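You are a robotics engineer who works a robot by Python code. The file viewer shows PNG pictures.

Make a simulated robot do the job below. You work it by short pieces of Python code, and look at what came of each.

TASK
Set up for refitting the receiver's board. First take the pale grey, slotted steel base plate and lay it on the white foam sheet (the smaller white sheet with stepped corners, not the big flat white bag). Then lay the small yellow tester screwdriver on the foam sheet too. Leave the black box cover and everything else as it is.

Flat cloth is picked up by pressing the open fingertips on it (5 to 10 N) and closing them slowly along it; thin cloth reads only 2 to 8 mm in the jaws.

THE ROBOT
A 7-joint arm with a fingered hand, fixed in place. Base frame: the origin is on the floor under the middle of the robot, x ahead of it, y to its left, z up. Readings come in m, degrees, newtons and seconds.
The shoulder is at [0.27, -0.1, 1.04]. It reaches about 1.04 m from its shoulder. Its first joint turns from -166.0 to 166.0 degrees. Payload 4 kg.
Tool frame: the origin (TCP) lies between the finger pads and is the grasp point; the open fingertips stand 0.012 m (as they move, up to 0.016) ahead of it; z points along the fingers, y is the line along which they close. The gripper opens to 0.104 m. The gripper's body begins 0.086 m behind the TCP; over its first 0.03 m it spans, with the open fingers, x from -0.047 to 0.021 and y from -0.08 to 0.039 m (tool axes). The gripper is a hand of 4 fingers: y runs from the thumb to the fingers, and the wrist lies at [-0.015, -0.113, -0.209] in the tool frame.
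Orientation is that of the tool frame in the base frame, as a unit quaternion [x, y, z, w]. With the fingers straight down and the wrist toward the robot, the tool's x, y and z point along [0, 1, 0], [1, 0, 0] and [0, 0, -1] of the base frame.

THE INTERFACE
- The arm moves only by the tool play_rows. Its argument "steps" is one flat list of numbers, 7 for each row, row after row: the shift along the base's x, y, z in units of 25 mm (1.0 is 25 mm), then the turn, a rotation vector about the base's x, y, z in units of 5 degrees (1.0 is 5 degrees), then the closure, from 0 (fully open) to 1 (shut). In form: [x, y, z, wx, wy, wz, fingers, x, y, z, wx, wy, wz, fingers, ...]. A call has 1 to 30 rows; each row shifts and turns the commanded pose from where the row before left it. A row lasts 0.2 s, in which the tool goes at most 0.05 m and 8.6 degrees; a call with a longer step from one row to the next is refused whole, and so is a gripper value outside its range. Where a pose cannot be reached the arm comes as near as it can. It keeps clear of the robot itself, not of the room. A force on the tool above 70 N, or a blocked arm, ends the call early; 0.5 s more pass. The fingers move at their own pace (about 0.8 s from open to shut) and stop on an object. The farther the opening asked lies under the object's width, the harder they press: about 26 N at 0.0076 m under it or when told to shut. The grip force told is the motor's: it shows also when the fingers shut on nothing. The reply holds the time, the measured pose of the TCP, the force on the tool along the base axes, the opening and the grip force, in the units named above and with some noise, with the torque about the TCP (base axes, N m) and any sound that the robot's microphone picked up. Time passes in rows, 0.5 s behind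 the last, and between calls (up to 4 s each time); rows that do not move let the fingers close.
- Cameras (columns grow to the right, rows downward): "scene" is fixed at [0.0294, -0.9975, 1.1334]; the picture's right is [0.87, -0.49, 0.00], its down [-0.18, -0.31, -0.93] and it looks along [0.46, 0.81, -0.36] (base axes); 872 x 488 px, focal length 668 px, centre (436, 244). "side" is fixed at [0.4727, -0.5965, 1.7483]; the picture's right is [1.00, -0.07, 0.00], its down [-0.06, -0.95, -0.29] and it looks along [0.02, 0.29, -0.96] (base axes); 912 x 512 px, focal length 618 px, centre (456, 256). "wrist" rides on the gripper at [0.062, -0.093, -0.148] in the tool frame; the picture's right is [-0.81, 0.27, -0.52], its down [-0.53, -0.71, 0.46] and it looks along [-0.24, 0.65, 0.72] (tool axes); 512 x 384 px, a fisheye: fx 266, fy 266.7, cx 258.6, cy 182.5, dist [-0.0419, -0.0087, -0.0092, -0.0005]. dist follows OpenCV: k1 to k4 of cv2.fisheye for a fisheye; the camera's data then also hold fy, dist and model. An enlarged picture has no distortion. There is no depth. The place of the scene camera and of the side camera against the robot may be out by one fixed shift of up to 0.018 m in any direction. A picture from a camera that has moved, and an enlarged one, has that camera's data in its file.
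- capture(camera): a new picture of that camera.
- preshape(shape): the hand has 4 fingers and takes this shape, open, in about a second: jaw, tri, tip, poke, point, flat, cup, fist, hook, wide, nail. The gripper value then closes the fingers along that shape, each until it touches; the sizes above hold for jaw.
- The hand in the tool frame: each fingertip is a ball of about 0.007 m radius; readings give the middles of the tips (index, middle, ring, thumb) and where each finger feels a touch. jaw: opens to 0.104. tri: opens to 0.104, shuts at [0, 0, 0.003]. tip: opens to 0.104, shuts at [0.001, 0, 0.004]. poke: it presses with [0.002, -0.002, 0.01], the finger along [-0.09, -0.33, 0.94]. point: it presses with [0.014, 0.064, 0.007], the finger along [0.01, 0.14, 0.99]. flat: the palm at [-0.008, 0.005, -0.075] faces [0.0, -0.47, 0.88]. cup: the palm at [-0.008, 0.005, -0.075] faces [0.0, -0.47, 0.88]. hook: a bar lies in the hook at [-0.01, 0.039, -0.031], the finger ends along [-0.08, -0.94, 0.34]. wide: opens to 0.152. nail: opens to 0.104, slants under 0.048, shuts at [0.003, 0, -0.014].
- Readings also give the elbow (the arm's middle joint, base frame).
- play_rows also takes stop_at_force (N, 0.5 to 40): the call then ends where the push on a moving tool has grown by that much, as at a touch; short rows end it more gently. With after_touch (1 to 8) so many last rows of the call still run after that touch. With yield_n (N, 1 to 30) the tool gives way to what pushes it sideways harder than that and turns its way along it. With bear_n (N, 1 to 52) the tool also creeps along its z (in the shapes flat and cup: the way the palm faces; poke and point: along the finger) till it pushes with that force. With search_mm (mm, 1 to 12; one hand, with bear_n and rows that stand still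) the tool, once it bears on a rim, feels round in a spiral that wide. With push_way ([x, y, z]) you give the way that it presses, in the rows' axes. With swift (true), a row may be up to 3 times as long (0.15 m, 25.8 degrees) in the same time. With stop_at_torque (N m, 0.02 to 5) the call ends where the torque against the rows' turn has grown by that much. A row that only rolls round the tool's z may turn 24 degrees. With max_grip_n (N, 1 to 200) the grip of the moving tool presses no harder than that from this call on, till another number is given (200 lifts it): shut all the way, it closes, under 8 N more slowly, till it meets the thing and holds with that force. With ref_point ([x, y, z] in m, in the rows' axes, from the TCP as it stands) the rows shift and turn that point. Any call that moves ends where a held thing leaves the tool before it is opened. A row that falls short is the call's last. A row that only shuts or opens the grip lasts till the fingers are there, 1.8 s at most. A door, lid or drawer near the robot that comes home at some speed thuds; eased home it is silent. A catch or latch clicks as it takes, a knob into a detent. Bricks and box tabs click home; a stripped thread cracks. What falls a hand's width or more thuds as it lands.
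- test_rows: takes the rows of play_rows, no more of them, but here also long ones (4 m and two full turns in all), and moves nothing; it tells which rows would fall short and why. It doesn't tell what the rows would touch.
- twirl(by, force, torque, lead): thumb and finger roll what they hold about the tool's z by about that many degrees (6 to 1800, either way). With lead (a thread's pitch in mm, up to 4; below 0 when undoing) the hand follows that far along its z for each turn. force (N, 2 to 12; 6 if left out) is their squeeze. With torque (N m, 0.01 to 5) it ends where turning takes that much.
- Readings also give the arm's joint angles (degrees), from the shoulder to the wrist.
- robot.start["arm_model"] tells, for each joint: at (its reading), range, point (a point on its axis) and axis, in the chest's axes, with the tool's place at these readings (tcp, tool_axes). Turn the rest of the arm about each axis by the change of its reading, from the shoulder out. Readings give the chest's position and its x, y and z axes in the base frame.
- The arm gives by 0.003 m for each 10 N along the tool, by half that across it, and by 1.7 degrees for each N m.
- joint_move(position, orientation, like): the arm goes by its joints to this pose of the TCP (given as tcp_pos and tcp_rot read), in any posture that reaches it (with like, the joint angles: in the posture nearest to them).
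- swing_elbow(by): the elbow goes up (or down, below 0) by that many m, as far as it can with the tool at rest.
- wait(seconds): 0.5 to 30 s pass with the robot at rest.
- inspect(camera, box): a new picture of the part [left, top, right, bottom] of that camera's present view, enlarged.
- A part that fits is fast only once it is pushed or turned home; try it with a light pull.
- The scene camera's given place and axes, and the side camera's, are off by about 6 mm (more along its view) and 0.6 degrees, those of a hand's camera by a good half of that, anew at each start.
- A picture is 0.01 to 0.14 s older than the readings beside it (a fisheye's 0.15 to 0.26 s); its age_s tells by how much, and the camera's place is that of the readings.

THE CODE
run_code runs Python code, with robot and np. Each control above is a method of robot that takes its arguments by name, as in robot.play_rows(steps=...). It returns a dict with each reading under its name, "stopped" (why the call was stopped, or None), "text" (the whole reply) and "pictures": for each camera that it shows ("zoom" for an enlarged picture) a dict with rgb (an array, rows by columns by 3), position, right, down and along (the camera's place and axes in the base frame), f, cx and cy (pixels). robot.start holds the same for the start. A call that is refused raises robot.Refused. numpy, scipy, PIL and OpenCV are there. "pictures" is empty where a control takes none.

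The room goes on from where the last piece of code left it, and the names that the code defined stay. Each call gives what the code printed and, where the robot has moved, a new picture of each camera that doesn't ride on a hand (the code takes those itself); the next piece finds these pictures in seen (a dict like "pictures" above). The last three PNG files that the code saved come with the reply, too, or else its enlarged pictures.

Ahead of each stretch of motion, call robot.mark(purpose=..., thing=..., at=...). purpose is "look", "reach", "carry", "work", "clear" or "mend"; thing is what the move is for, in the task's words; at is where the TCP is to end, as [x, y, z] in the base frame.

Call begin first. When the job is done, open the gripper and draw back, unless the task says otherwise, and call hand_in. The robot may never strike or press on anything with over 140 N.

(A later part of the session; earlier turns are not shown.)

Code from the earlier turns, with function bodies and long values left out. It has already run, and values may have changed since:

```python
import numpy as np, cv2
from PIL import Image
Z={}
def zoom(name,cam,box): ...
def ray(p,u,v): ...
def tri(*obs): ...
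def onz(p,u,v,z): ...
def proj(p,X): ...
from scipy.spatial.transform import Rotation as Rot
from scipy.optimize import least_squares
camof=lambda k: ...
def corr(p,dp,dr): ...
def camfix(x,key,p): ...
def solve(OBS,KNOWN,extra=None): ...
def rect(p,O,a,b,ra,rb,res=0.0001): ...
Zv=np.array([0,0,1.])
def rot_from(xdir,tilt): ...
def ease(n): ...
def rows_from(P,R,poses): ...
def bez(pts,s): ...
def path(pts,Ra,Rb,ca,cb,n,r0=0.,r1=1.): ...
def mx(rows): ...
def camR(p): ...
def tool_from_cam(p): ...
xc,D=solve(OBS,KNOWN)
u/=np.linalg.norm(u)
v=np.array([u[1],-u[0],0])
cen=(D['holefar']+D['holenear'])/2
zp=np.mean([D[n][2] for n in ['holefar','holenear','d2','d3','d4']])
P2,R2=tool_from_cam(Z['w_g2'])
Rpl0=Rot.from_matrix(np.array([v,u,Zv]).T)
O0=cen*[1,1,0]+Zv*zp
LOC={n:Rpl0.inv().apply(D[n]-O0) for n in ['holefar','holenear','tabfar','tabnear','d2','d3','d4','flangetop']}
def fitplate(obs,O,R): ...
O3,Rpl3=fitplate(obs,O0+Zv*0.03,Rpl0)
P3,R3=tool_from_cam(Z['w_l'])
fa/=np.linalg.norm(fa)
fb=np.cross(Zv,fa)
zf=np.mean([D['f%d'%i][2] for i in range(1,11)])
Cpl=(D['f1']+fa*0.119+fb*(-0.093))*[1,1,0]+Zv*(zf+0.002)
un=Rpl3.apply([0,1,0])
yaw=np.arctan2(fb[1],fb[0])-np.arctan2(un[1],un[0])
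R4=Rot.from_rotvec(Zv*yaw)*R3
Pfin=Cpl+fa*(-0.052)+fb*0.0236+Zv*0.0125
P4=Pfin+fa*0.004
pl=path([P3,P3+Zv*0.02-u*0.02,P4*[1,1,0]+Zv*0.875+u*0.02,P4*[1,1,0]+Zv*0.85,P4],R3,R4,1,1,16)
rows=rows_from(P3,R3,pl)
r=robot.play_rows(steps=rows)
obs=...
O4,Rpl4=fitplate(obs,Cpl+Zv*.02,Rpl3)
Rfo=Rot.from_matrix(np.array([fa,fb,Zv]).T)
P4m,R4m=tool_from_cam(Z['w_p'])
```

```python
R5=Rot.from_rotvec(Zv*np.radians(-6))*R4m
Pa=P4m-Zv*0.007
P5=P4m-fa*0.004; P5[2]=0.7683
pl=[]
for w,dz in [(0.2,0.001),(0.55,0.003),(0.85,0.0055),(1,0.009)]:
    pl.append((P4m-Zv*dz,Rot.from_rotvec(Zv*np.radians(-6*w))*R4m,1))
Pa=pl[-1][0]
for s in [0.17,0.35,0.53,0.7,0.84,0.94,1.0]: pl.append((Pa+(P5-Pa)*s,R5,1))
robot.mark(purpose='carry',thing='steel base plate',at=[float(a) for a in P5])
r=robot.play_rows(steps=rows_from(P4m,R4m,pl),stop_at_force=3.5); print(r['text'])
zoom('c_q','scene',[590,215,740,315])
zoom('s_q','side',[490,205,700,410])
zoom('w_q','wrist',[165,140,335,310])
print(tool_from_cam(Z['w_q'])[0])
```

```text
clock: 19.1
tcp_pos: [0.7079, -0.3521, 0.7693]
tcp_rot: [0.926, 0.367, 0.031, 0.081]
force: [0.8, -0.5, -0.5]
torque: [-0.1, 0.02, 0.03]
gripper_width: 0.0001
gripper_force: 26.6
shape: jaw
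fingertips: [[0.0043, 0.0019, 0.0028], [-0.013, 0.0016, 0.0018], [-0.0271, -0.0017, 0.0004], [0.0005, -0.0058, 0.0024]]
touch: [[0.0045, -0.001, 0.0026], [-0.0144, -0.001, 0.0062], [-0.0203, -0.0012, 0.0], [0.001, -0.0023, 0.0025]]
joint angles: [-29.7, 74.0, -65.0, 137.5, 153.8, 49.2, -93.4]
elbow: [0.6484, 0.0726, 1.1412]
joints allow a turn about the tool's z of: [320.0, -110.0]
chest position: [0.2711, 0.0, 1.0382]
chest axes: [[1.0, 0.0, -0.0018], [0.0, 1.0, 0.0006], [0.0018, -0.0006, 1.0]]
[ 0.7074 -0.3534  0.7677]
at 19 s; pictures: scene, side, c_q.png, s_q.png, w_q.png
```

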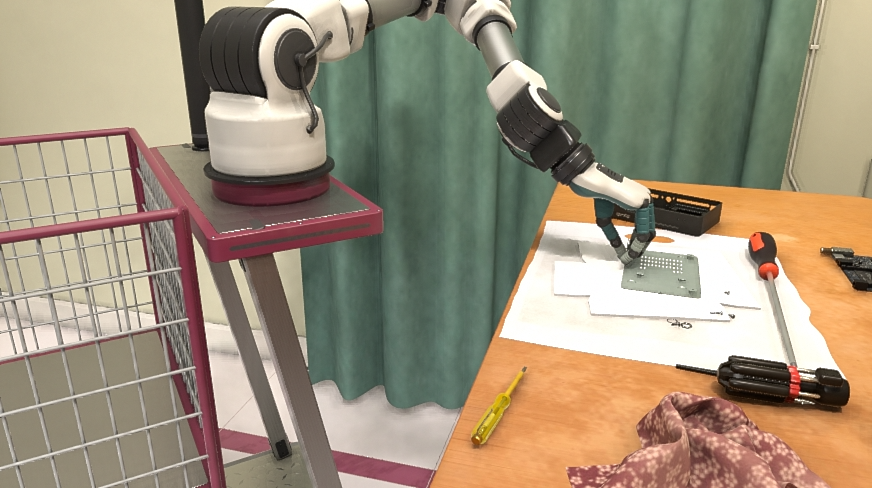

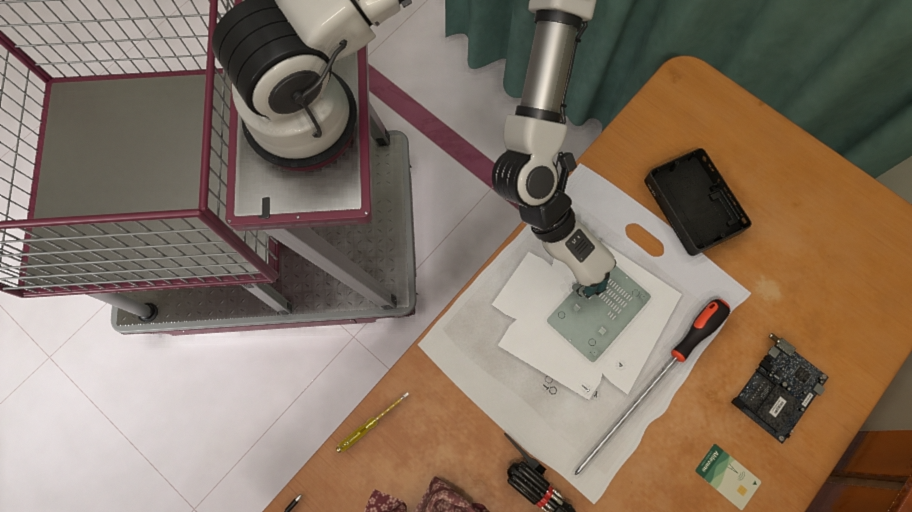

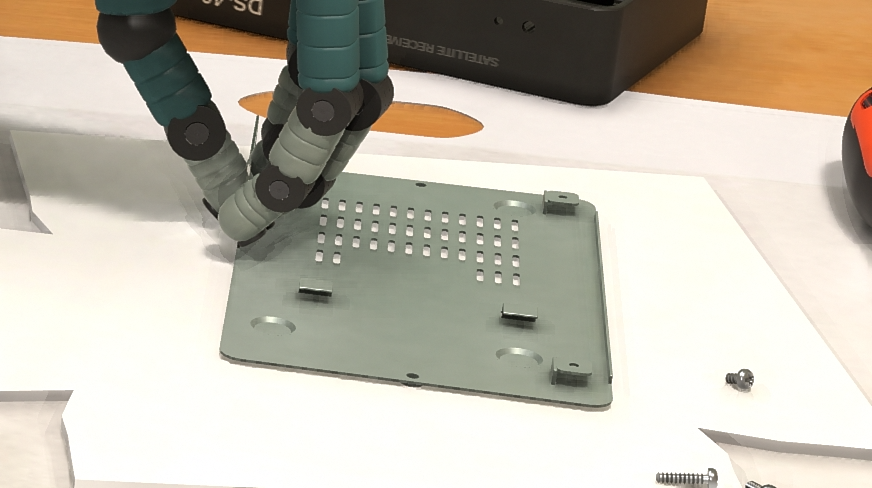

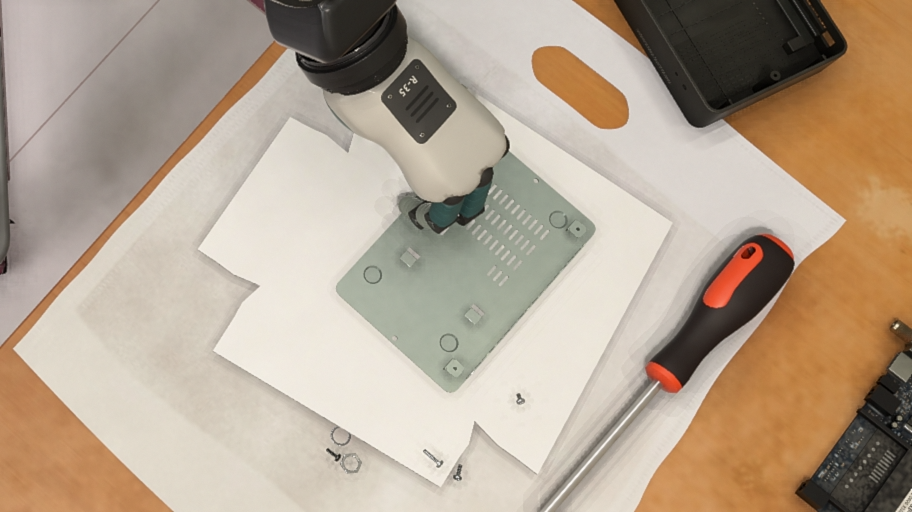

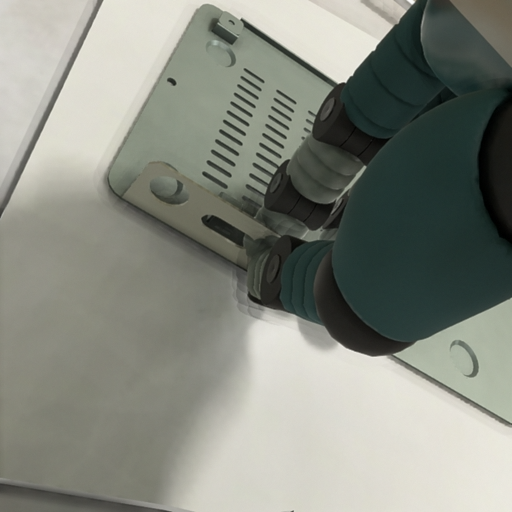

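```python
obs=[('holefar','s_q',536,181),('holenear','s_q',395,338),('tabfar','s_q',578,229),('tabnear','s_q',455,368),('d2','s_q',558,219),('d3','s_q',372.5,274),('d4','s_q',449,343),
('holefar','c_q',421,184),('holenear','c_q',412,376),('tabfar','c_q',563,197),('tabnear','c_q',574,365),('d3','c_q',273,325),('d4','c_q',519,356),('holefar','w_q',172,81),('tabfar','w_q',231,23),('d3','w_q',464,358)]
O5,Rpl5=fitplate(obs,Cpl,Rpl0)
print(O5,np.degrees((Rfo.inv()*Rpl5).as_rotvec()))
P5m,R5m=tool_from_cam(Z['w_q'])
for t in r['fingertips']: print('tip',P5m+R5m.apply(t),Rpl5.inv().apply(P5m+R5m.apply(t)-O5))
for a in (-.05,.05):
    for b in (-.075,.075): print(a,b,Rfo.inv().apply(O5+Rpl5.apply([a,b,0])-D['f1']*[1,1,0]-Zv*zf))
CAM={k:camfix(xc,k,Z[k]) for k in Z}
ut=(D['tip']-D['cap'])*[1,1,0];print(np.linalg.norm(ut));ut/=np.linalg.norm(ut);vt=np.cross(ut,Zv);print(ut,np.degrees(np.arctan2(ut[1],ut[0])))
ims=[rect(CAM[k],D['cap']*[1,1,0]+Zv*0.7585,ut,-vt,(-0.01,0.145),(-0.02,0.02),0.00017) for k in ['s_test','c_test','w_test']]
Image.fromarray(np.vstack(ims)).save('t.png')
zoom('c_t2','scene',[455,380,535,450])
```

```text
rms 1.3104087341399178
[ 0.7231 -0.4057  0.7564] [ 0.0165 -0.1412 -7.6551]
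tip [ 0.7122 -0.3522  0.7653] [-0.0468  0.0281  0.009 ]
tip [ 0.6993 -0.3636  0.7662] [-0.0471  0.0108  0.0099]
tip [ 0.6866 -0.3707  0.7671] [-0.0504 -0.0033  0.0108]
tip [ 0.7042 -0.3492  0.7643] [-0.0544  0.0242  0.0081]
-0.05 -0.075 [ 0.0527 -0.1668  0.0016]
-0.05 0.075 [ 0.0727 -0.0181  0.0017]
0.05 -0.075 [ 0.1518 -0.1801  0.0019]
0.05 0.075 [ 0.1718 -0.0314  0.0019]
0.1341574044860934
[0.82   0.5724 0.    ] 34.915523203626684
at 19 s; pictures: t.png, c_t2.png
```

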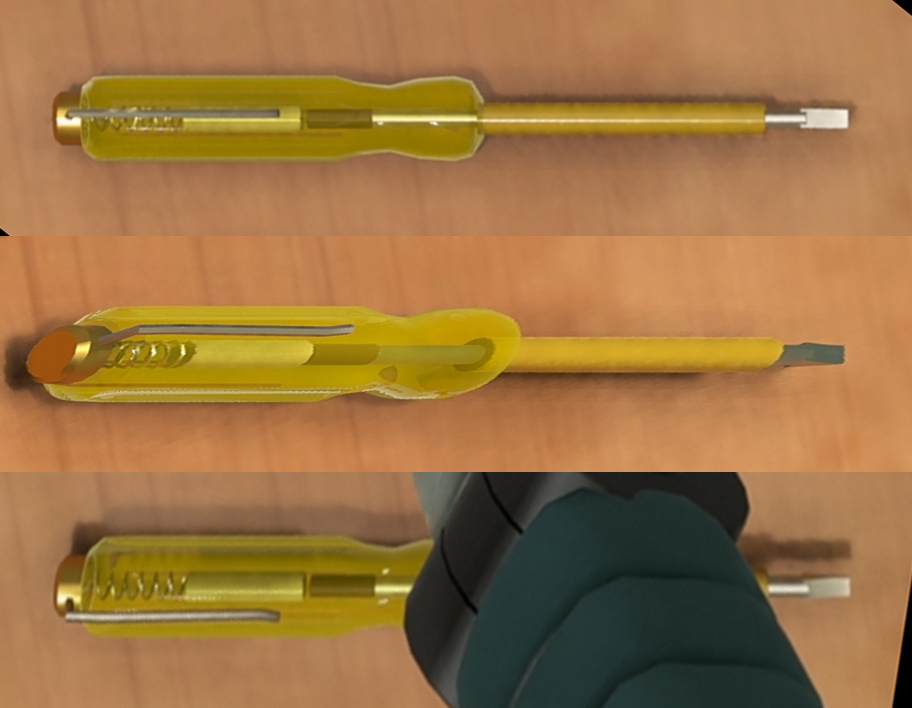

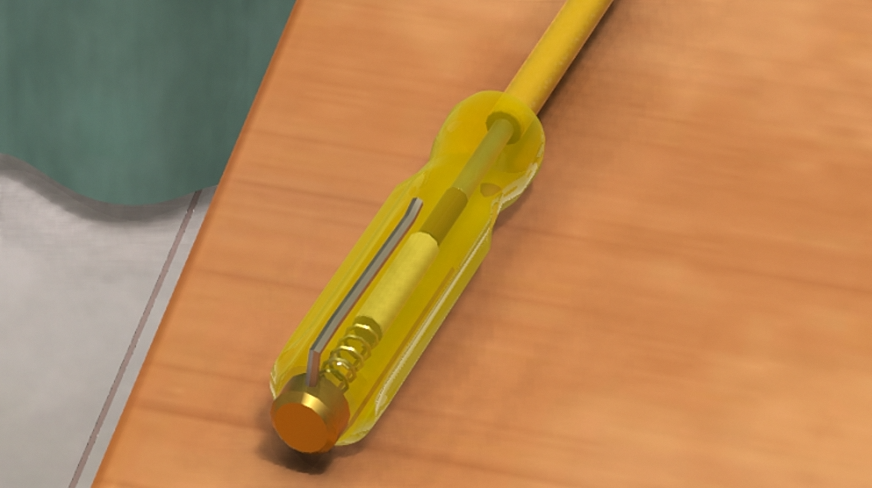

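```python
Rt=rot_from(ut,2)
zt=0.751
Gt=(D['cap']+ut*0.040)*[1,1,0]
Pt=Gt+Zv*0.7643
Pth=Pt+Zv*0.035
rel=[(P5m,R5m,0.88),(P5m+Zv*0.004,R5m,0.82),(P5m+Zv*0.015,R5m,0.80)]
Pa=rel[-1][0]
def path2(pts,Ra,Rb,ca,cb,n,v0=0.,r0=0.,r1=1.):
    ss=np.linspace(0,1,400);Q=np.array([bez(pts,s) for s in ss]);L=np.r_[0,np.cumsum(np.linalg.norm(np.diff(Q,axis=0),axis=1))]
    t=(np.arange(n)+.5)/n; sp=np.sin(np.pi*t)+v0*(1-t)**2; e_=np.cumsum(sp)/sp.sum()
    dv=(Rb*Ra.inv()).as_rotvec();out=[]
    for e in e_:
        w=np.clip((e-r0)/(r1-r0),0,1)
        out.append((bez(pts,np.interp(e*L[-1],L,ss)),Rot.from_rotvec(dv*w)*Ra,ca+(cb-ca)*w))
    return out
for bow in (0,0.04,0.08):
    mid=(Pa+Pth)/2+vt*bow; mid[2]=0.83
    pl=rel+path2([Pa,Pa+Zv*0.11,mid,Pth+Zv*0.04+ut*0.03,Pth],R5m,Rt,0.8,0.69,16,0.35,0.08,0.95)
    rows=rows_from(P5m,R5m,pl);print(mx(rows))
    upl=Rpl5.apply([0,1,0])*[1,1,0];upl/=np.linalg.norm(upl)
    capT=(D['f1']+fa*0.018+fb*(-0.180))*[1,1,0]
    Ptp=capT+upl*0.040+Zv*(Pt[2]+zf-zt); Rtp=rot_from(upl,2)
    allp=pl+[(Pt,Rt,.7),(Pt+Zv*.04,Rt,1),((Pt+Ptp)/2+Zv*.05+vt*bow/2,Rt,1),(Ptp+Zv*.04,Rtp,1),(Ptp,Rtp,1),(Ptp+Zv*.1,Rtp,.5)]
    print(bow,robot.test_rows(steps=rows_from(P5m,R5m,allp))['text'])
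print(Pt,Ptp)
for p,_,c in pl: print(p,round(c,2))
```

```text
(19, np.float64(0.042976116216186334), np.float64(1.197352890389663))
0 would fall short: row 10 (row 10: joint 4 at its end (1 is at the shoulder); short by 0.022 m and 0.0 degrees; another posture of the arm reaches the last pose)
fingertips at the last pose, as now bent (base frame): [[0.634, -0.376, 0.866], [0.621, -0.387, 0.867], [0.609, -0.396, 0.868], [0.626, -0.373, 0.866]]
(19, np.float64(0.04308741582341548), np.float64(1.197352890389663))
0.04 every row is in reach
fingertips at the last pose, as now bent (base frame): [[0.634, -0.377, 0.865], [0.621, -0.387, 0.866], [0.608, -0.396, 0.868], [0.626, -0.373, 0.866]]
(19, np.float64(0.0434175696420949), np.float64(1.197352890389663))
0.08 every row is in reach
fingertips at the last pose, as now bent (base frame): [[0.634, -0.377, 0.865], [0.621, -0.387, 0.866], [0.608, -0.396, 0.868], [0.626, -0.373, 0.866]]
[ 0.3317 -0.5725  0.7643] [ 0.6284 -0.3804  0.7679]
[ 0.7074 -0.3534  0.7677] 0.88
[ 0.7074 -0.3534  0.7717] 0.82
[ 0.7074 -0.3534  0.7827] 0.8
[ 0.706  -0.3551  0.7994] 0.8
[ 0.6982 -0.3638  0.8189] 0.8
[ 0.6812 -0.3809  0.834 ] 0.79
[ 0.6571 -0.4027  0.8423] 0.78
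[ 0.6279 -0.4265  0.8459] 0.77
[ 0.5947 -0.4506  0.8462] 0.76
[ 0.5588 -0.4738  0.8444] 0.75
[ 0.5212 -0.4953  0.8412] 0.74
[ 0.4834 -0.5144  0.8371] 0.73
[ 0.4468 -0.5307  0.8325] 0.72
[ 0.413  -0.5439  0.8274] 0.71
[ 0.3835 -0.5542  0.8218] 0.7
[ 0.3596 -0.5619  0.8156] 0.69
[ 0.3428 -0.5675  0.8087] 0.69
[ 0.3339 -0.5711  0.8022] 0.69
[ 0.3317 -0.5725  0.7993] 0.69
at 19 s; pictures: scene, side
```

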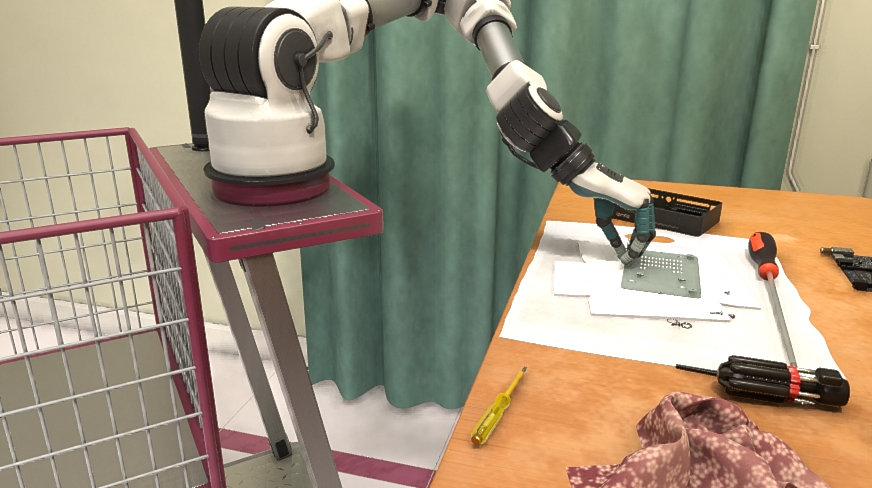

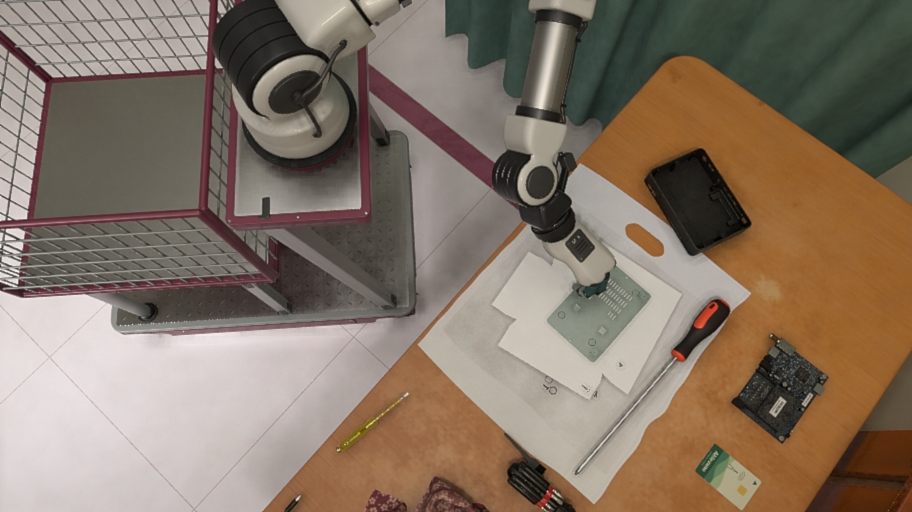

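```python
rel=[(P5m,R5m,0.88),(P5m+Zv*0.004,R5m,0.82),(P5m+Zv*0.014,R5m,0.80),(P5m+Zv*0.028,R5m,0.80),(P5m+Zv*0.038-ut*0.003,R5m,0.80)]
Pa=rel[-1][0]
mid=(Pa+Pth)/2+vt*0.06; mid[2]=0.84
pl=path2([Pa,Pa+Zv*0.03-ut*0.04,mid,Pth+Zv*0.04+ut*0.03,Pth],R5m,Rt,0.8,0.69,16,0.1,0.03,0.95)
t=robot.test_rows(steps=rows_from(P5m,R5m,rel+pl))['text'];print(t,mx(rows_from(Pa,R5m,pl)))
assert 'every row' in t
robot.mark(purpose='clear',thing='steel base plate',at=[float(a) for a in Pa])
r=robot.play_rows(steps=rows_from(P5m,R5m,rel)); print(r['text'])
assert r['stopped'] is None and 'touch' not in r['text']
robot.mark(purpose='reach',thing='yellow tester screwdriver',at=[float(a) for a in Pt])
r=robot.play_rows(steps=rows_from(Pa,R5m,pl)); print(r['text'])
zoom('c_k','scene',[420,320,580,460])
zoom('s_k','side',[310,370,430,470])
zoom('w_k','wrist',[165,140,335,310])
print(tool_from_cam(Z['w_k'])[0],Pth)
```

```text
every row is in reach
fingertips at the last pose, as now bent (base frame): [[0.337, -0.57, 0.797], [0.323, -0.579, 0.798], [0.309, -0.585, 0.8], [0.33, -0.565, 0.798]] (16, np.float64(0.042423763526901775), np.float64(1.1906853127300698))
clock: 21.5
tcp_pos: [0.705, -0.3523, 0.8079]
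tcp_rot: [0.926, 0.367, 0.031, 0.081]
force: [0.4, -0.7, -0.5]
torque: [-0.01, 0.01, 0.04]
gripper_width: 0.0193
gripper_force: 0.0
shape: jaw
fingertips: [[0.0059, 0.0175, 0.0041], [-0.0106, 0.0171, 0.0041], [-0.0264, 0.0178, 0.0001], [0.001, -0.018, 0.0024]]
joint angles: [-30.6, 68.3, -68.9, 138.9, 148.0, 47.2, -93.8]
elbow: [0.6311, 0.0722, 1.186]
joints allow a turn about the tool's z of: [320.0, -110.0]
chest position: [0.2711, 0.0, 1.0382]
chest axes: [[1.0, 0.0, -0.0018], [0.0, 1.0, 0.0007], [0.0018, -0.0007, 1.0]]
clock: 25.6
tcp_pos: [0.3327, -0.5705, 0.7996]
tcp_rot: [0.953, 0.302, 0.006, 0.018]
force: [-0.6, -0.4, 0.3]
torque: [-0.03, 0.01, 0.03]
gripper_width: 0.0302
gripper_force: 0.0
shape: jaw
fingertips: [[0.0055, 0.0225, 0.0047], [-0.0114, 0.0224, 0.0036], [-0.0275, 0.023, -0.0003], [0.0, -0.0233, 0.0027]]
joint angles: [35.9, 72.5, -73.6, 135.4, 124.4, 85.4, -122.8]
elbow: [0.5776, -0.3706, 1.1568]
joints allow a turn about the tool's z of: [360.0, -70.0]
chest position: [0.2715, -0.0032, 1.0397]
chest axes: [[1.0, -0.0001, -0.0016], [0.0001, 1.0, 0.002], [0.0016, -0.002, 1.0]]
[ 0.332  -0.5717  0.7981] [ 0.3317 -0.5725  0.7993]
at 26 s; pictures: scene, side, c_k.png, s_k.png, w_k.png
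```

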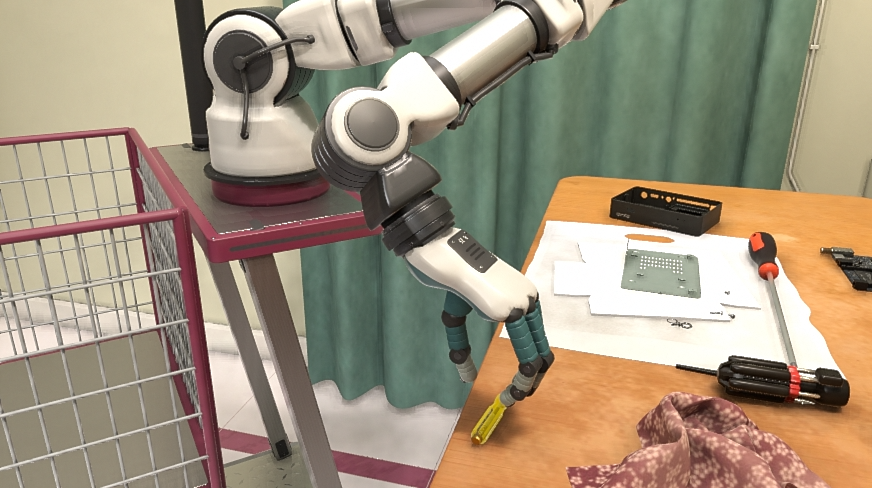

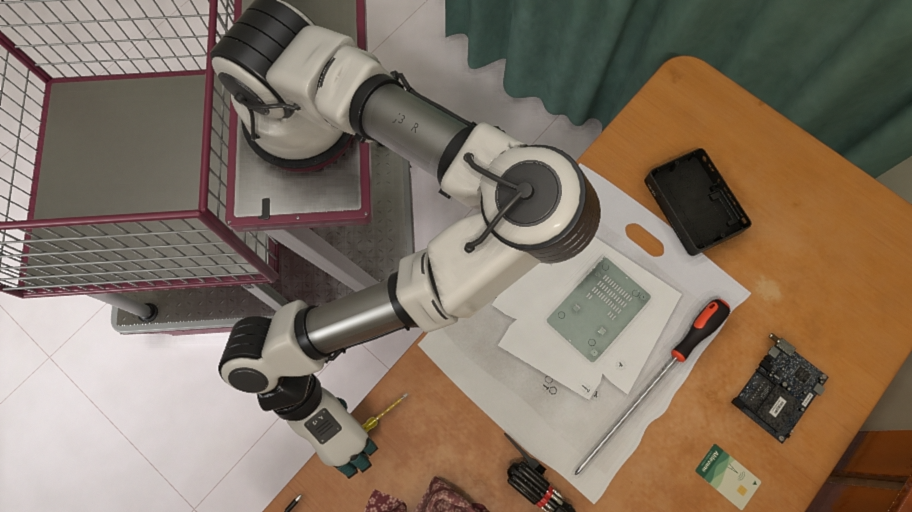

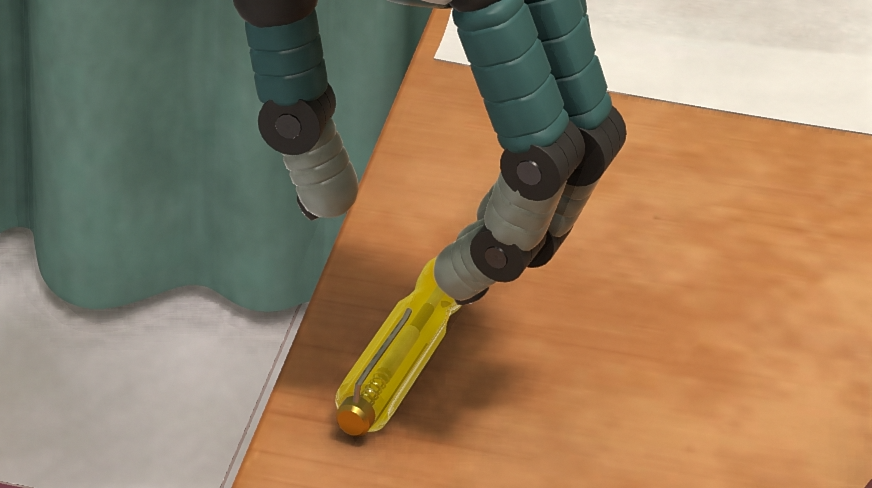

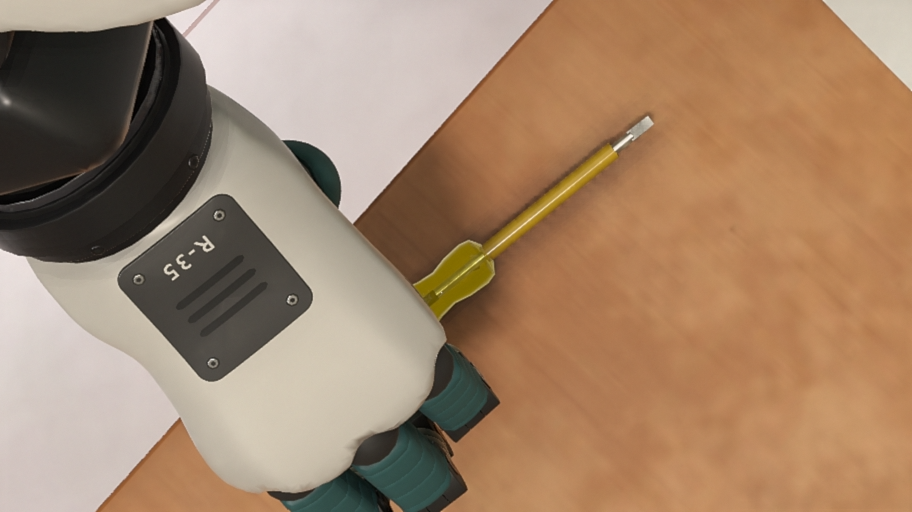

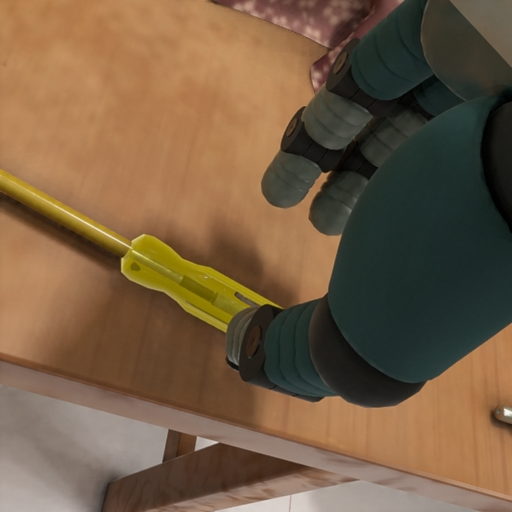

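```python
zoom('w_k2','wrist',[110,160,270,280])
P6,R6=tool_from_cam(Z['w_k2'])
CAM={k:camfix(xc,k,Z[k]) for k in Z}
FT6=[P6+R6.apply(t) for t in r['fingertips']]
for X in FT6: print(X,[proj(CAM[k],X).round(0) for k in ['c_k','w_k']])
for s in [0,0.072,0.120,0.134]:
    X=D['cap']+(D['tip']-D['cap'])*s/0.1342; print(s,X,[proj(CAM[k],X).round(0) for k in ['c_k','w_k','w_k2','s_k']])
# table height from the bag's corner
print(tri((CAM['s_hand'],623,390),(CAM['c_k'],434,59)))
```

```text
[ 0.3495 -0.5871  0.7942] [array([506., 225.]), array([285., 185.])]
[ 0.3356 -0.5967  0.7953] [array([484., 255.]), array([333., 213.])]
[ 0.3228 -0.6064  0.7993] [array([464., 276.]), array([385., 233.])]
[ 0.3186 -0.5528  0.7946] [array([332., 192.]), array([259., 336.])]
0 [ 0.2989 -0.5954  0.7577] [array([352., 422.]), array([325., 358.]), array([521., 373.]), array([291., 411.])]
0.072 [ 0.3579 -0.5542  0.7579] [array([453., 272.]), array([131., 250.]), array([325., 263.]), array([486., 253.])]
0.12 [ 0.3973 -0.5267  0.758 ] [array([511., 186.]), array([-18., 167.]), array([174., 179.]), array([614., 149.])]
0.134 [ 0.4087 -0.5187  0.758 ] [array([526., 163.]), array([-65., 141.]), array([126., 152.]), array([650., 119.])]
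(array([ 0.4274, -0.4434,  0.7513]), [array([-0.1,  0.1,  0. ]), array([ 0.1, -0.1, -0. ])])
at 26 s; pictures: w_k2.png
```

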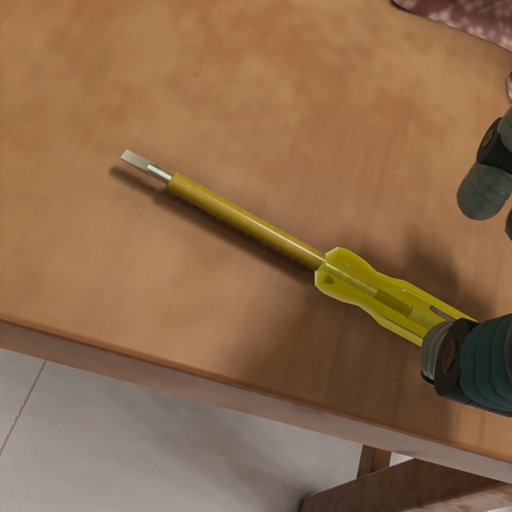

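```python
Pt=Gt-vt*0.0003+Zv*0.7640
pl=path([P6,Pt*[1,1,0]+Zv*0.78,Pt],R6,R6,0.69,0.69,6)
robot.mark(purpose='reach',thing='yellow tester screwdriver',at=[float(a) for a in Pt])
r=robot.play_rows(steps=rows_from(P6,R6,pl),stop_at_force=3.5); print(r['text'])
zoom('c_m','scene',[440,355,560,455])
if r['stopped'] is None:
    r=robot.play_rows(steps=[0,0,0,0,0,0,1.0,0,0,0,0,0,0,1.0],max_grip_n=10); print(r['text'])
zoom('c_m2','scene',[440,355,560,455])
zoom('w_m2','wrist',[130,140,330,310])
print(tool_from_cam(Z['w_m2'])[0],Pt)
```

```text
clock: 27.5
tcp_pos: [0.3325, -0.5704, 0.765]
tcp_rot: [0.953, 0.301, 0.005, 0.018]
force: [0.1, -0.3, 0.6]
torque: [0.02, 0.02, -0.01]
gripper_width: 0.0302
gripper_force: 0.1
shape: jaw
fingertips: [[0.0055, 0.0225, 0.0047], [-0.0114, 0.0224, 0.0036], [-0.0275, 0.023, -0.0003], [0.0, -0.0233, 0.0027]]
joint angles: [37.0, 75.8, -69.5, 134.7, 129.1, 85.6, -124.3]
elbow: [0.5774, -0.3806, 1.1293]
joints allow a turn about the tool's z of: [360.0, -70.0]
chest position: [0.2715, -0.0032, 1.0397]
chest axes: [[1.0, 0.0, -0.0016], [0.0, 1.0, 0.0021], [0.0016, -0.0021, 1.0]]
clock: 29.0
tcp_pos: [0.3325, -0.57, 0.7663]
tcp_rot: [0.953, 0.302, 0.005, 0.018]
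force: [-0.5, -0.7, 2.7]
mean force: [0.04, -0.14, 0.74]
torque: [-0.02, -0.05, 0.02]
gripper_width: 0.0055
gripper_force: 5.4
shape: jaw
fingertips: [[0.0062, 0.0081, 0.0054], [-0.0107, 0.0074, 0.0032], [-0.029, 0.0058, 0.0009], [0.0001, -0.0146, 0.0032]]
touch: [[0.0063, 0.003, 0.0072], [-0.0109, 0.0044, 0.0062], [-0.0292, 0.002, 0.0058], [-0.0001, -0.0108, 0.0061]]
joint angles: [37.0, 75.7, -69.7, 134.7, 129.0, 85.6, -124.2]
elbow: [0.578, -0.379, 1.1302]
joints allow a turn about the tool's z of: [360.0, -70.0]
chest position: [0.2715, -0.0031, 1.0397]
chest axes: [[1.0, 0.0, -0.0015], [0.0, 1.0, 0.0019], [0.0015, -0.0019, 1.0]]
[ 0.3321 -0.5728  0.7672] [ 0.3315 -0.5722  0.764 ]
at 29 s; pictures: scene, side, c_m.png, c_m2.png, w_m2.png
```

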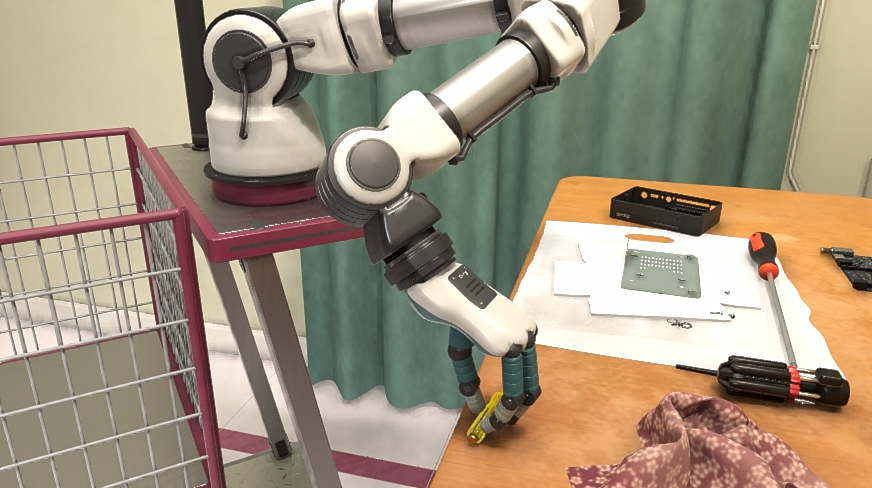

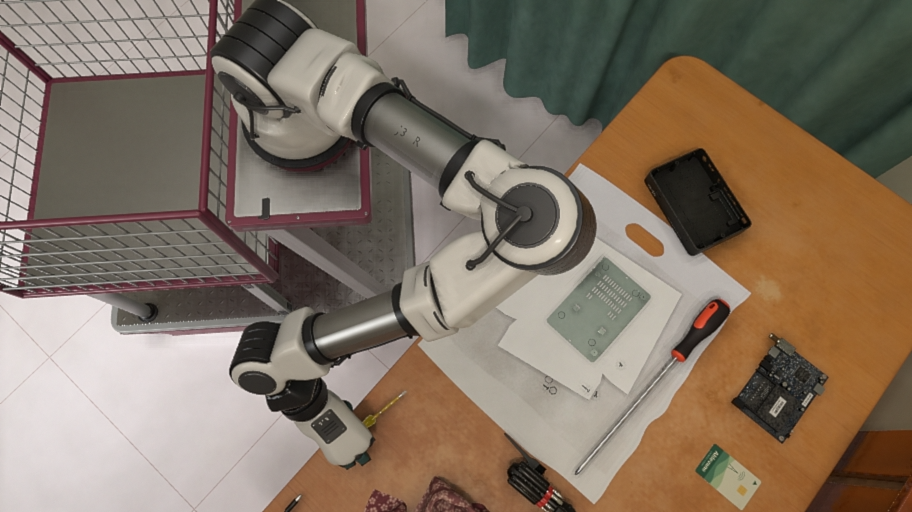

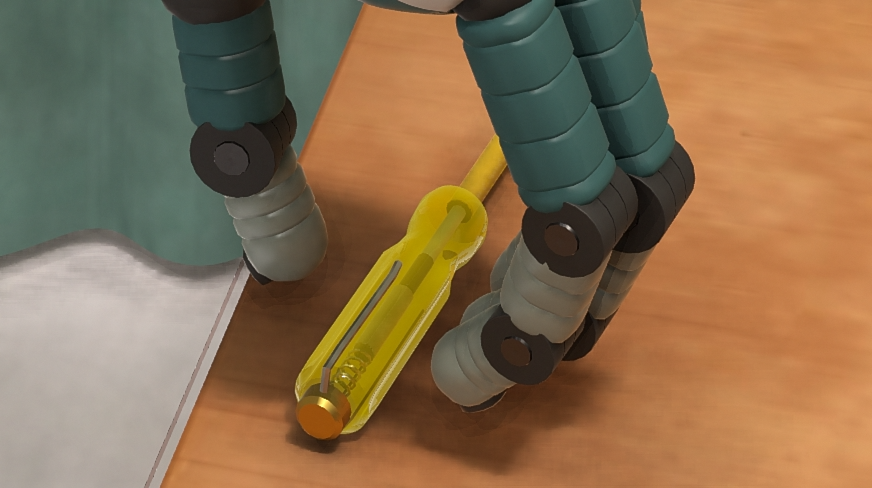

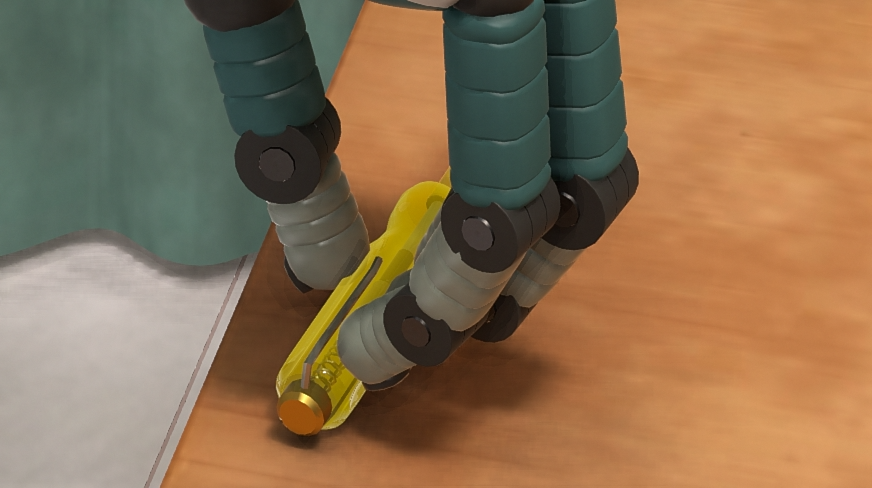

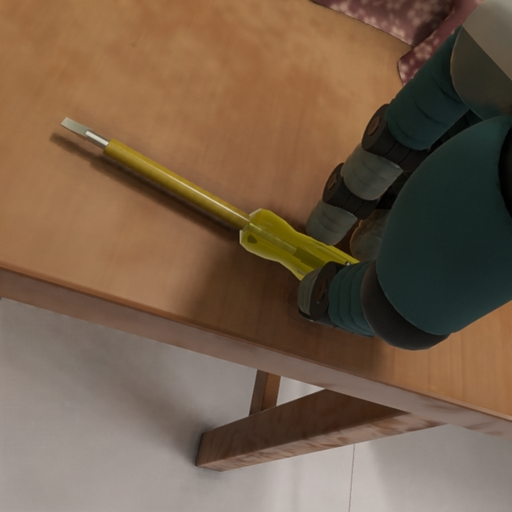

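```python
r=robot.wait(seconds=0.5); print(r['text'])
zoom('c_m3','scene',[455,385,535,450])
zoom('w_m3','wrist',[200,190,300,280])
print(tool_from_cam(Z['w_m3'])[0])
```

```text
clock: 29.5
tcp_pos: [0.3324, -0.5702, 0.7663]
tcp_rot: [0.953, 0.302, 0.005, 0.018]
force: [0.1, -0.8, 3.1]
mean force: [-0.6, 0.27, 2.6]
torque: [0.02, 0.02, 0.01]
gripper_width: 0.0056
gripper_force: 5.1
shape: jaw
fingertips: [[0.0076, 0.0076, 0.0058], [-0.0109, 0.0092, 0.0029], [-0.029, 0.0058, 0.0009], [0.0001, -0.0146, 0.0032]]
touch: [[0.005, 0.0032, 0.007], [-0.0105, 0.004, 0.0067], [-0.0308, 0.0027, 0.0058], [-0.0003, -0.0115, 0.0066]]
joint angles: [37.0, 75.7, -69.7, 134.7, 129.0, 85.6, -124.2]
elbow: [0.578, -0.379, 1.1302]
chest position: [0.2715, -0.0031, 1.0397]
chest axes: [[1.0, 0.0, -0.0015], [0.0, 1.0, 0.0019], [0.0015, -0.0019, 1.0]]
[ 0.332  -0.5729  0.7672]
at 30 s; pictures: scene, side, c_m3.png, w_m3.png
```

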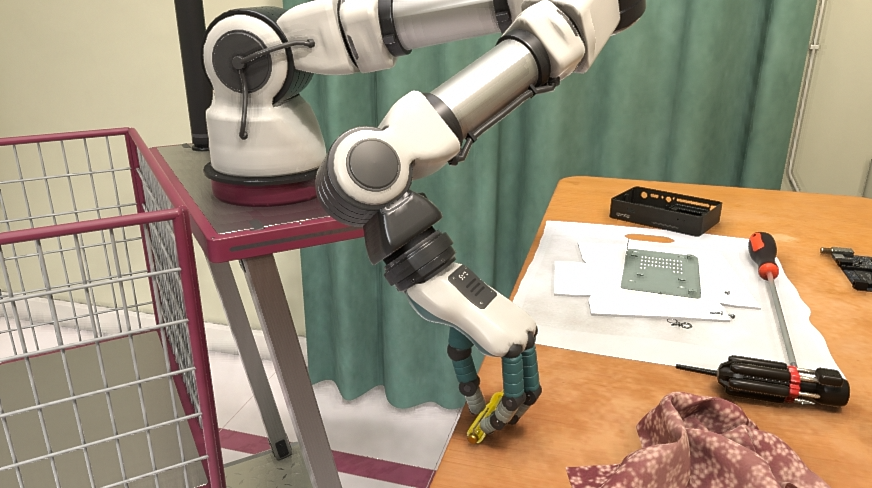

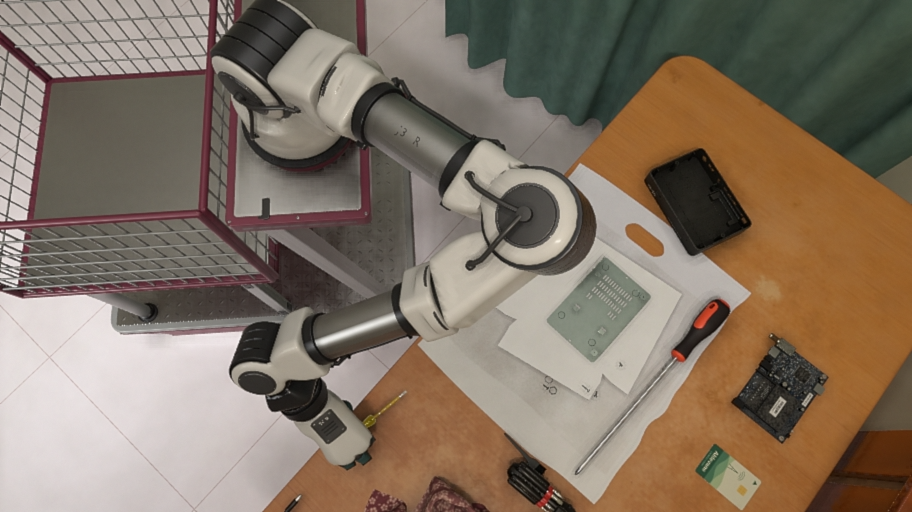

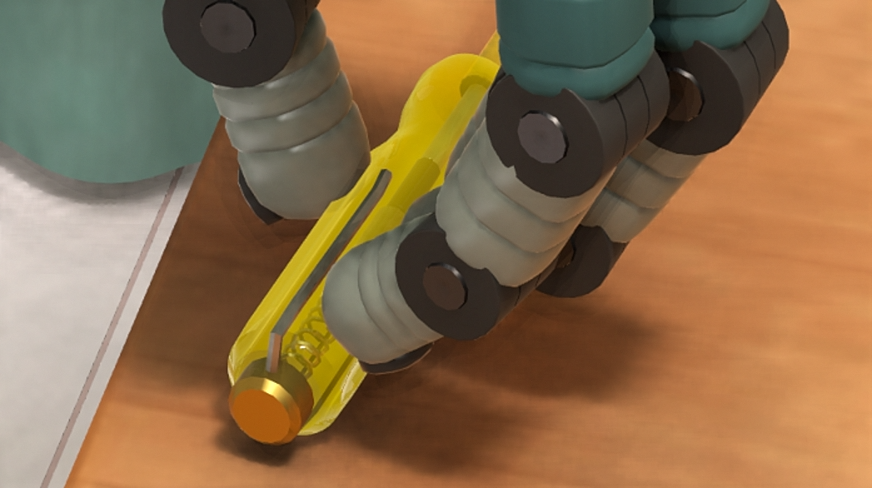

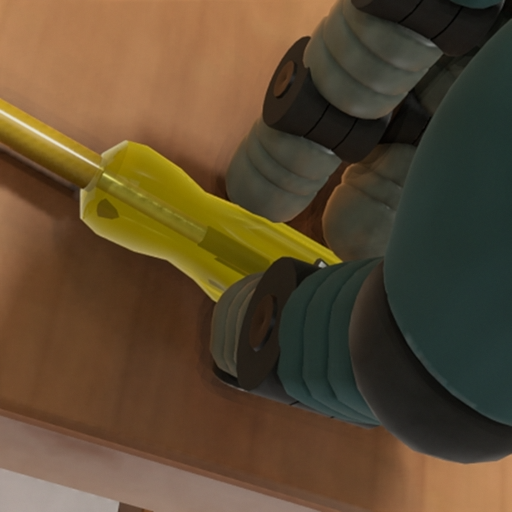

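```python
robot.mark(purpose='mend',thing='yellow tester screwdriver',at=[float(a) for a in Pt-vt*0.003-Zv*0.002])
d=-vt*0.003/0.025
r=robot.play_rows(steps=[0,0,0,0,0,0,0.78, float(d[0]),float(d[1]),-0.06,0,0,0,0.78]); print(r['text'])
r=robot.play_rows(steps=[0,0,0,0,0,0,0.78]*4,bear_n=3); print(r['text'])
zoom('c_n1','scene',[455,385,535,450])
if r['tcp_pos'][2]<0.764:
    r=robot.play_rows(steps=[0,0,0,0,0,0,1.0]*2,bear_n=3,max_grip_n=10); print(r['text'])
zoom('c_n2','scene',[455,385,535,450])
zoom('w_n2','wrist',[130,140,330,310])
print(tool_from_cam(Z['w_n2'])[0])
```

```text
clock: 31.0
tcp_pos: [0.3291, -0.5672, 0.764]
tcp_rot: [0.953, 0.302, 0.005, 0.018]
force: [-0.4, 0.4, -1.0]
torque: [-0.02, -0.01, 0.01]
gripper_width: 0.0231
gripper_force: 0.0
shape: jaw
fingertips: [[0.0062, 0.0187, 0.0037], [-0.0112, 0.0188, 0.0043], [-0.0284, 0.0202, 0.001], [-0.0003, -0.0201, 0.0028]]
joint angles: [37.3, 75.9, -69.4, 135.0, 129.3, 86.0, -124.8]
elbow: [0.5777, -0.3804, 1.1259]
joints allow a turn about the tool's z of: [360.0, -70.0]
chest position: [0.2715, -0.0032, 1.0397]
chest axes: [[1.0, 0.0, -0.0016], [0.0, 1.0, 0.002], [0.0016, -0.002, 1.0]]
clock: 31.9
tcp_pos: [0.3309, -0.5675, 0.7629]
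tcp_rot: [0.953, 0.301, 0.006, 0.017]
force: [-0.5, -0.1, 4.4]
mean force: [-0.24, -0.07, 1.45]
torque: [0.12, 0.05, 0.05]
gripper_width: 0.0231
gripper_force: 0.0
shape: jaw
fingertips: [[0.0062, 0.0187, 0.0037], [-0.0112, 0.0188, 0.0043], [-0.0284, 0.0202, 0.001], [0.0, -0.0187, 0.0032]]
touch: [-, -, -, [0.0036, -0.0219, 0.0124]]
joint angles: [37.3, 76.0, -69.2, 135.0, 129.4, 85.9, -124.8]
elbow: [0.5789, -0.3811, 1.1257]
joints allow a turn about the tool's z of: [360.0, -70.0]
chest position: [0.2714, -0.0031, 1.0397]
chest axes: [[1.0, 0.0, -0.0015], [0.0, 1.0, 0.0019], [0.0015, -0.0019, 1.0]]
clock: 33.2
tcp_pos: [0.3308, -0.5678, 0.7627]
tcp_rot: [0.953, 0.301, 0.005, 0.017]
force: [-0.7, 0.0, 2.3]
mean force: [-0.12, 0.11, 2.64]
torque: [0.01, 0.05, 0.0]
gripper_width: 0.0092
gripper_force: 10.4
shape: jaw
fingertips: [[0.0061, 0.0098, 0.0043], [-0.0111, 0.0083, 0.0036], [-0.0281, 0.0067, 0.0005], [0.0007, -0.015, 0.003]]
touch: [[0.0065, 0.0062, 0.0044], [-0.0103, 0.0042, 0.0039], [-0.0279, 0.0012, 0.0034], [0.002, -0.0099, 0.0041]]
joint angles: [37.4, 76.1, -69.2, 134.9, 129.4, 85.9, -124.8]
elbow: [0.5771, -0.3819, 1.1274]
joints allow a turn about the tool's z of: [360.0, -70.0]
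chest position: [0.2715, -0.0031, 1.0397]
chest axes: [[1.0, 0.0, -0.0015], [0.0, 1.0, 0.0019], [0.0015, -0.0019, 1.0]]
[ 0.3306 -0.5695  0.7624]
at 33 s; pictures: scene, side, c_n1.png, c_n2.png, w_n2.png
```

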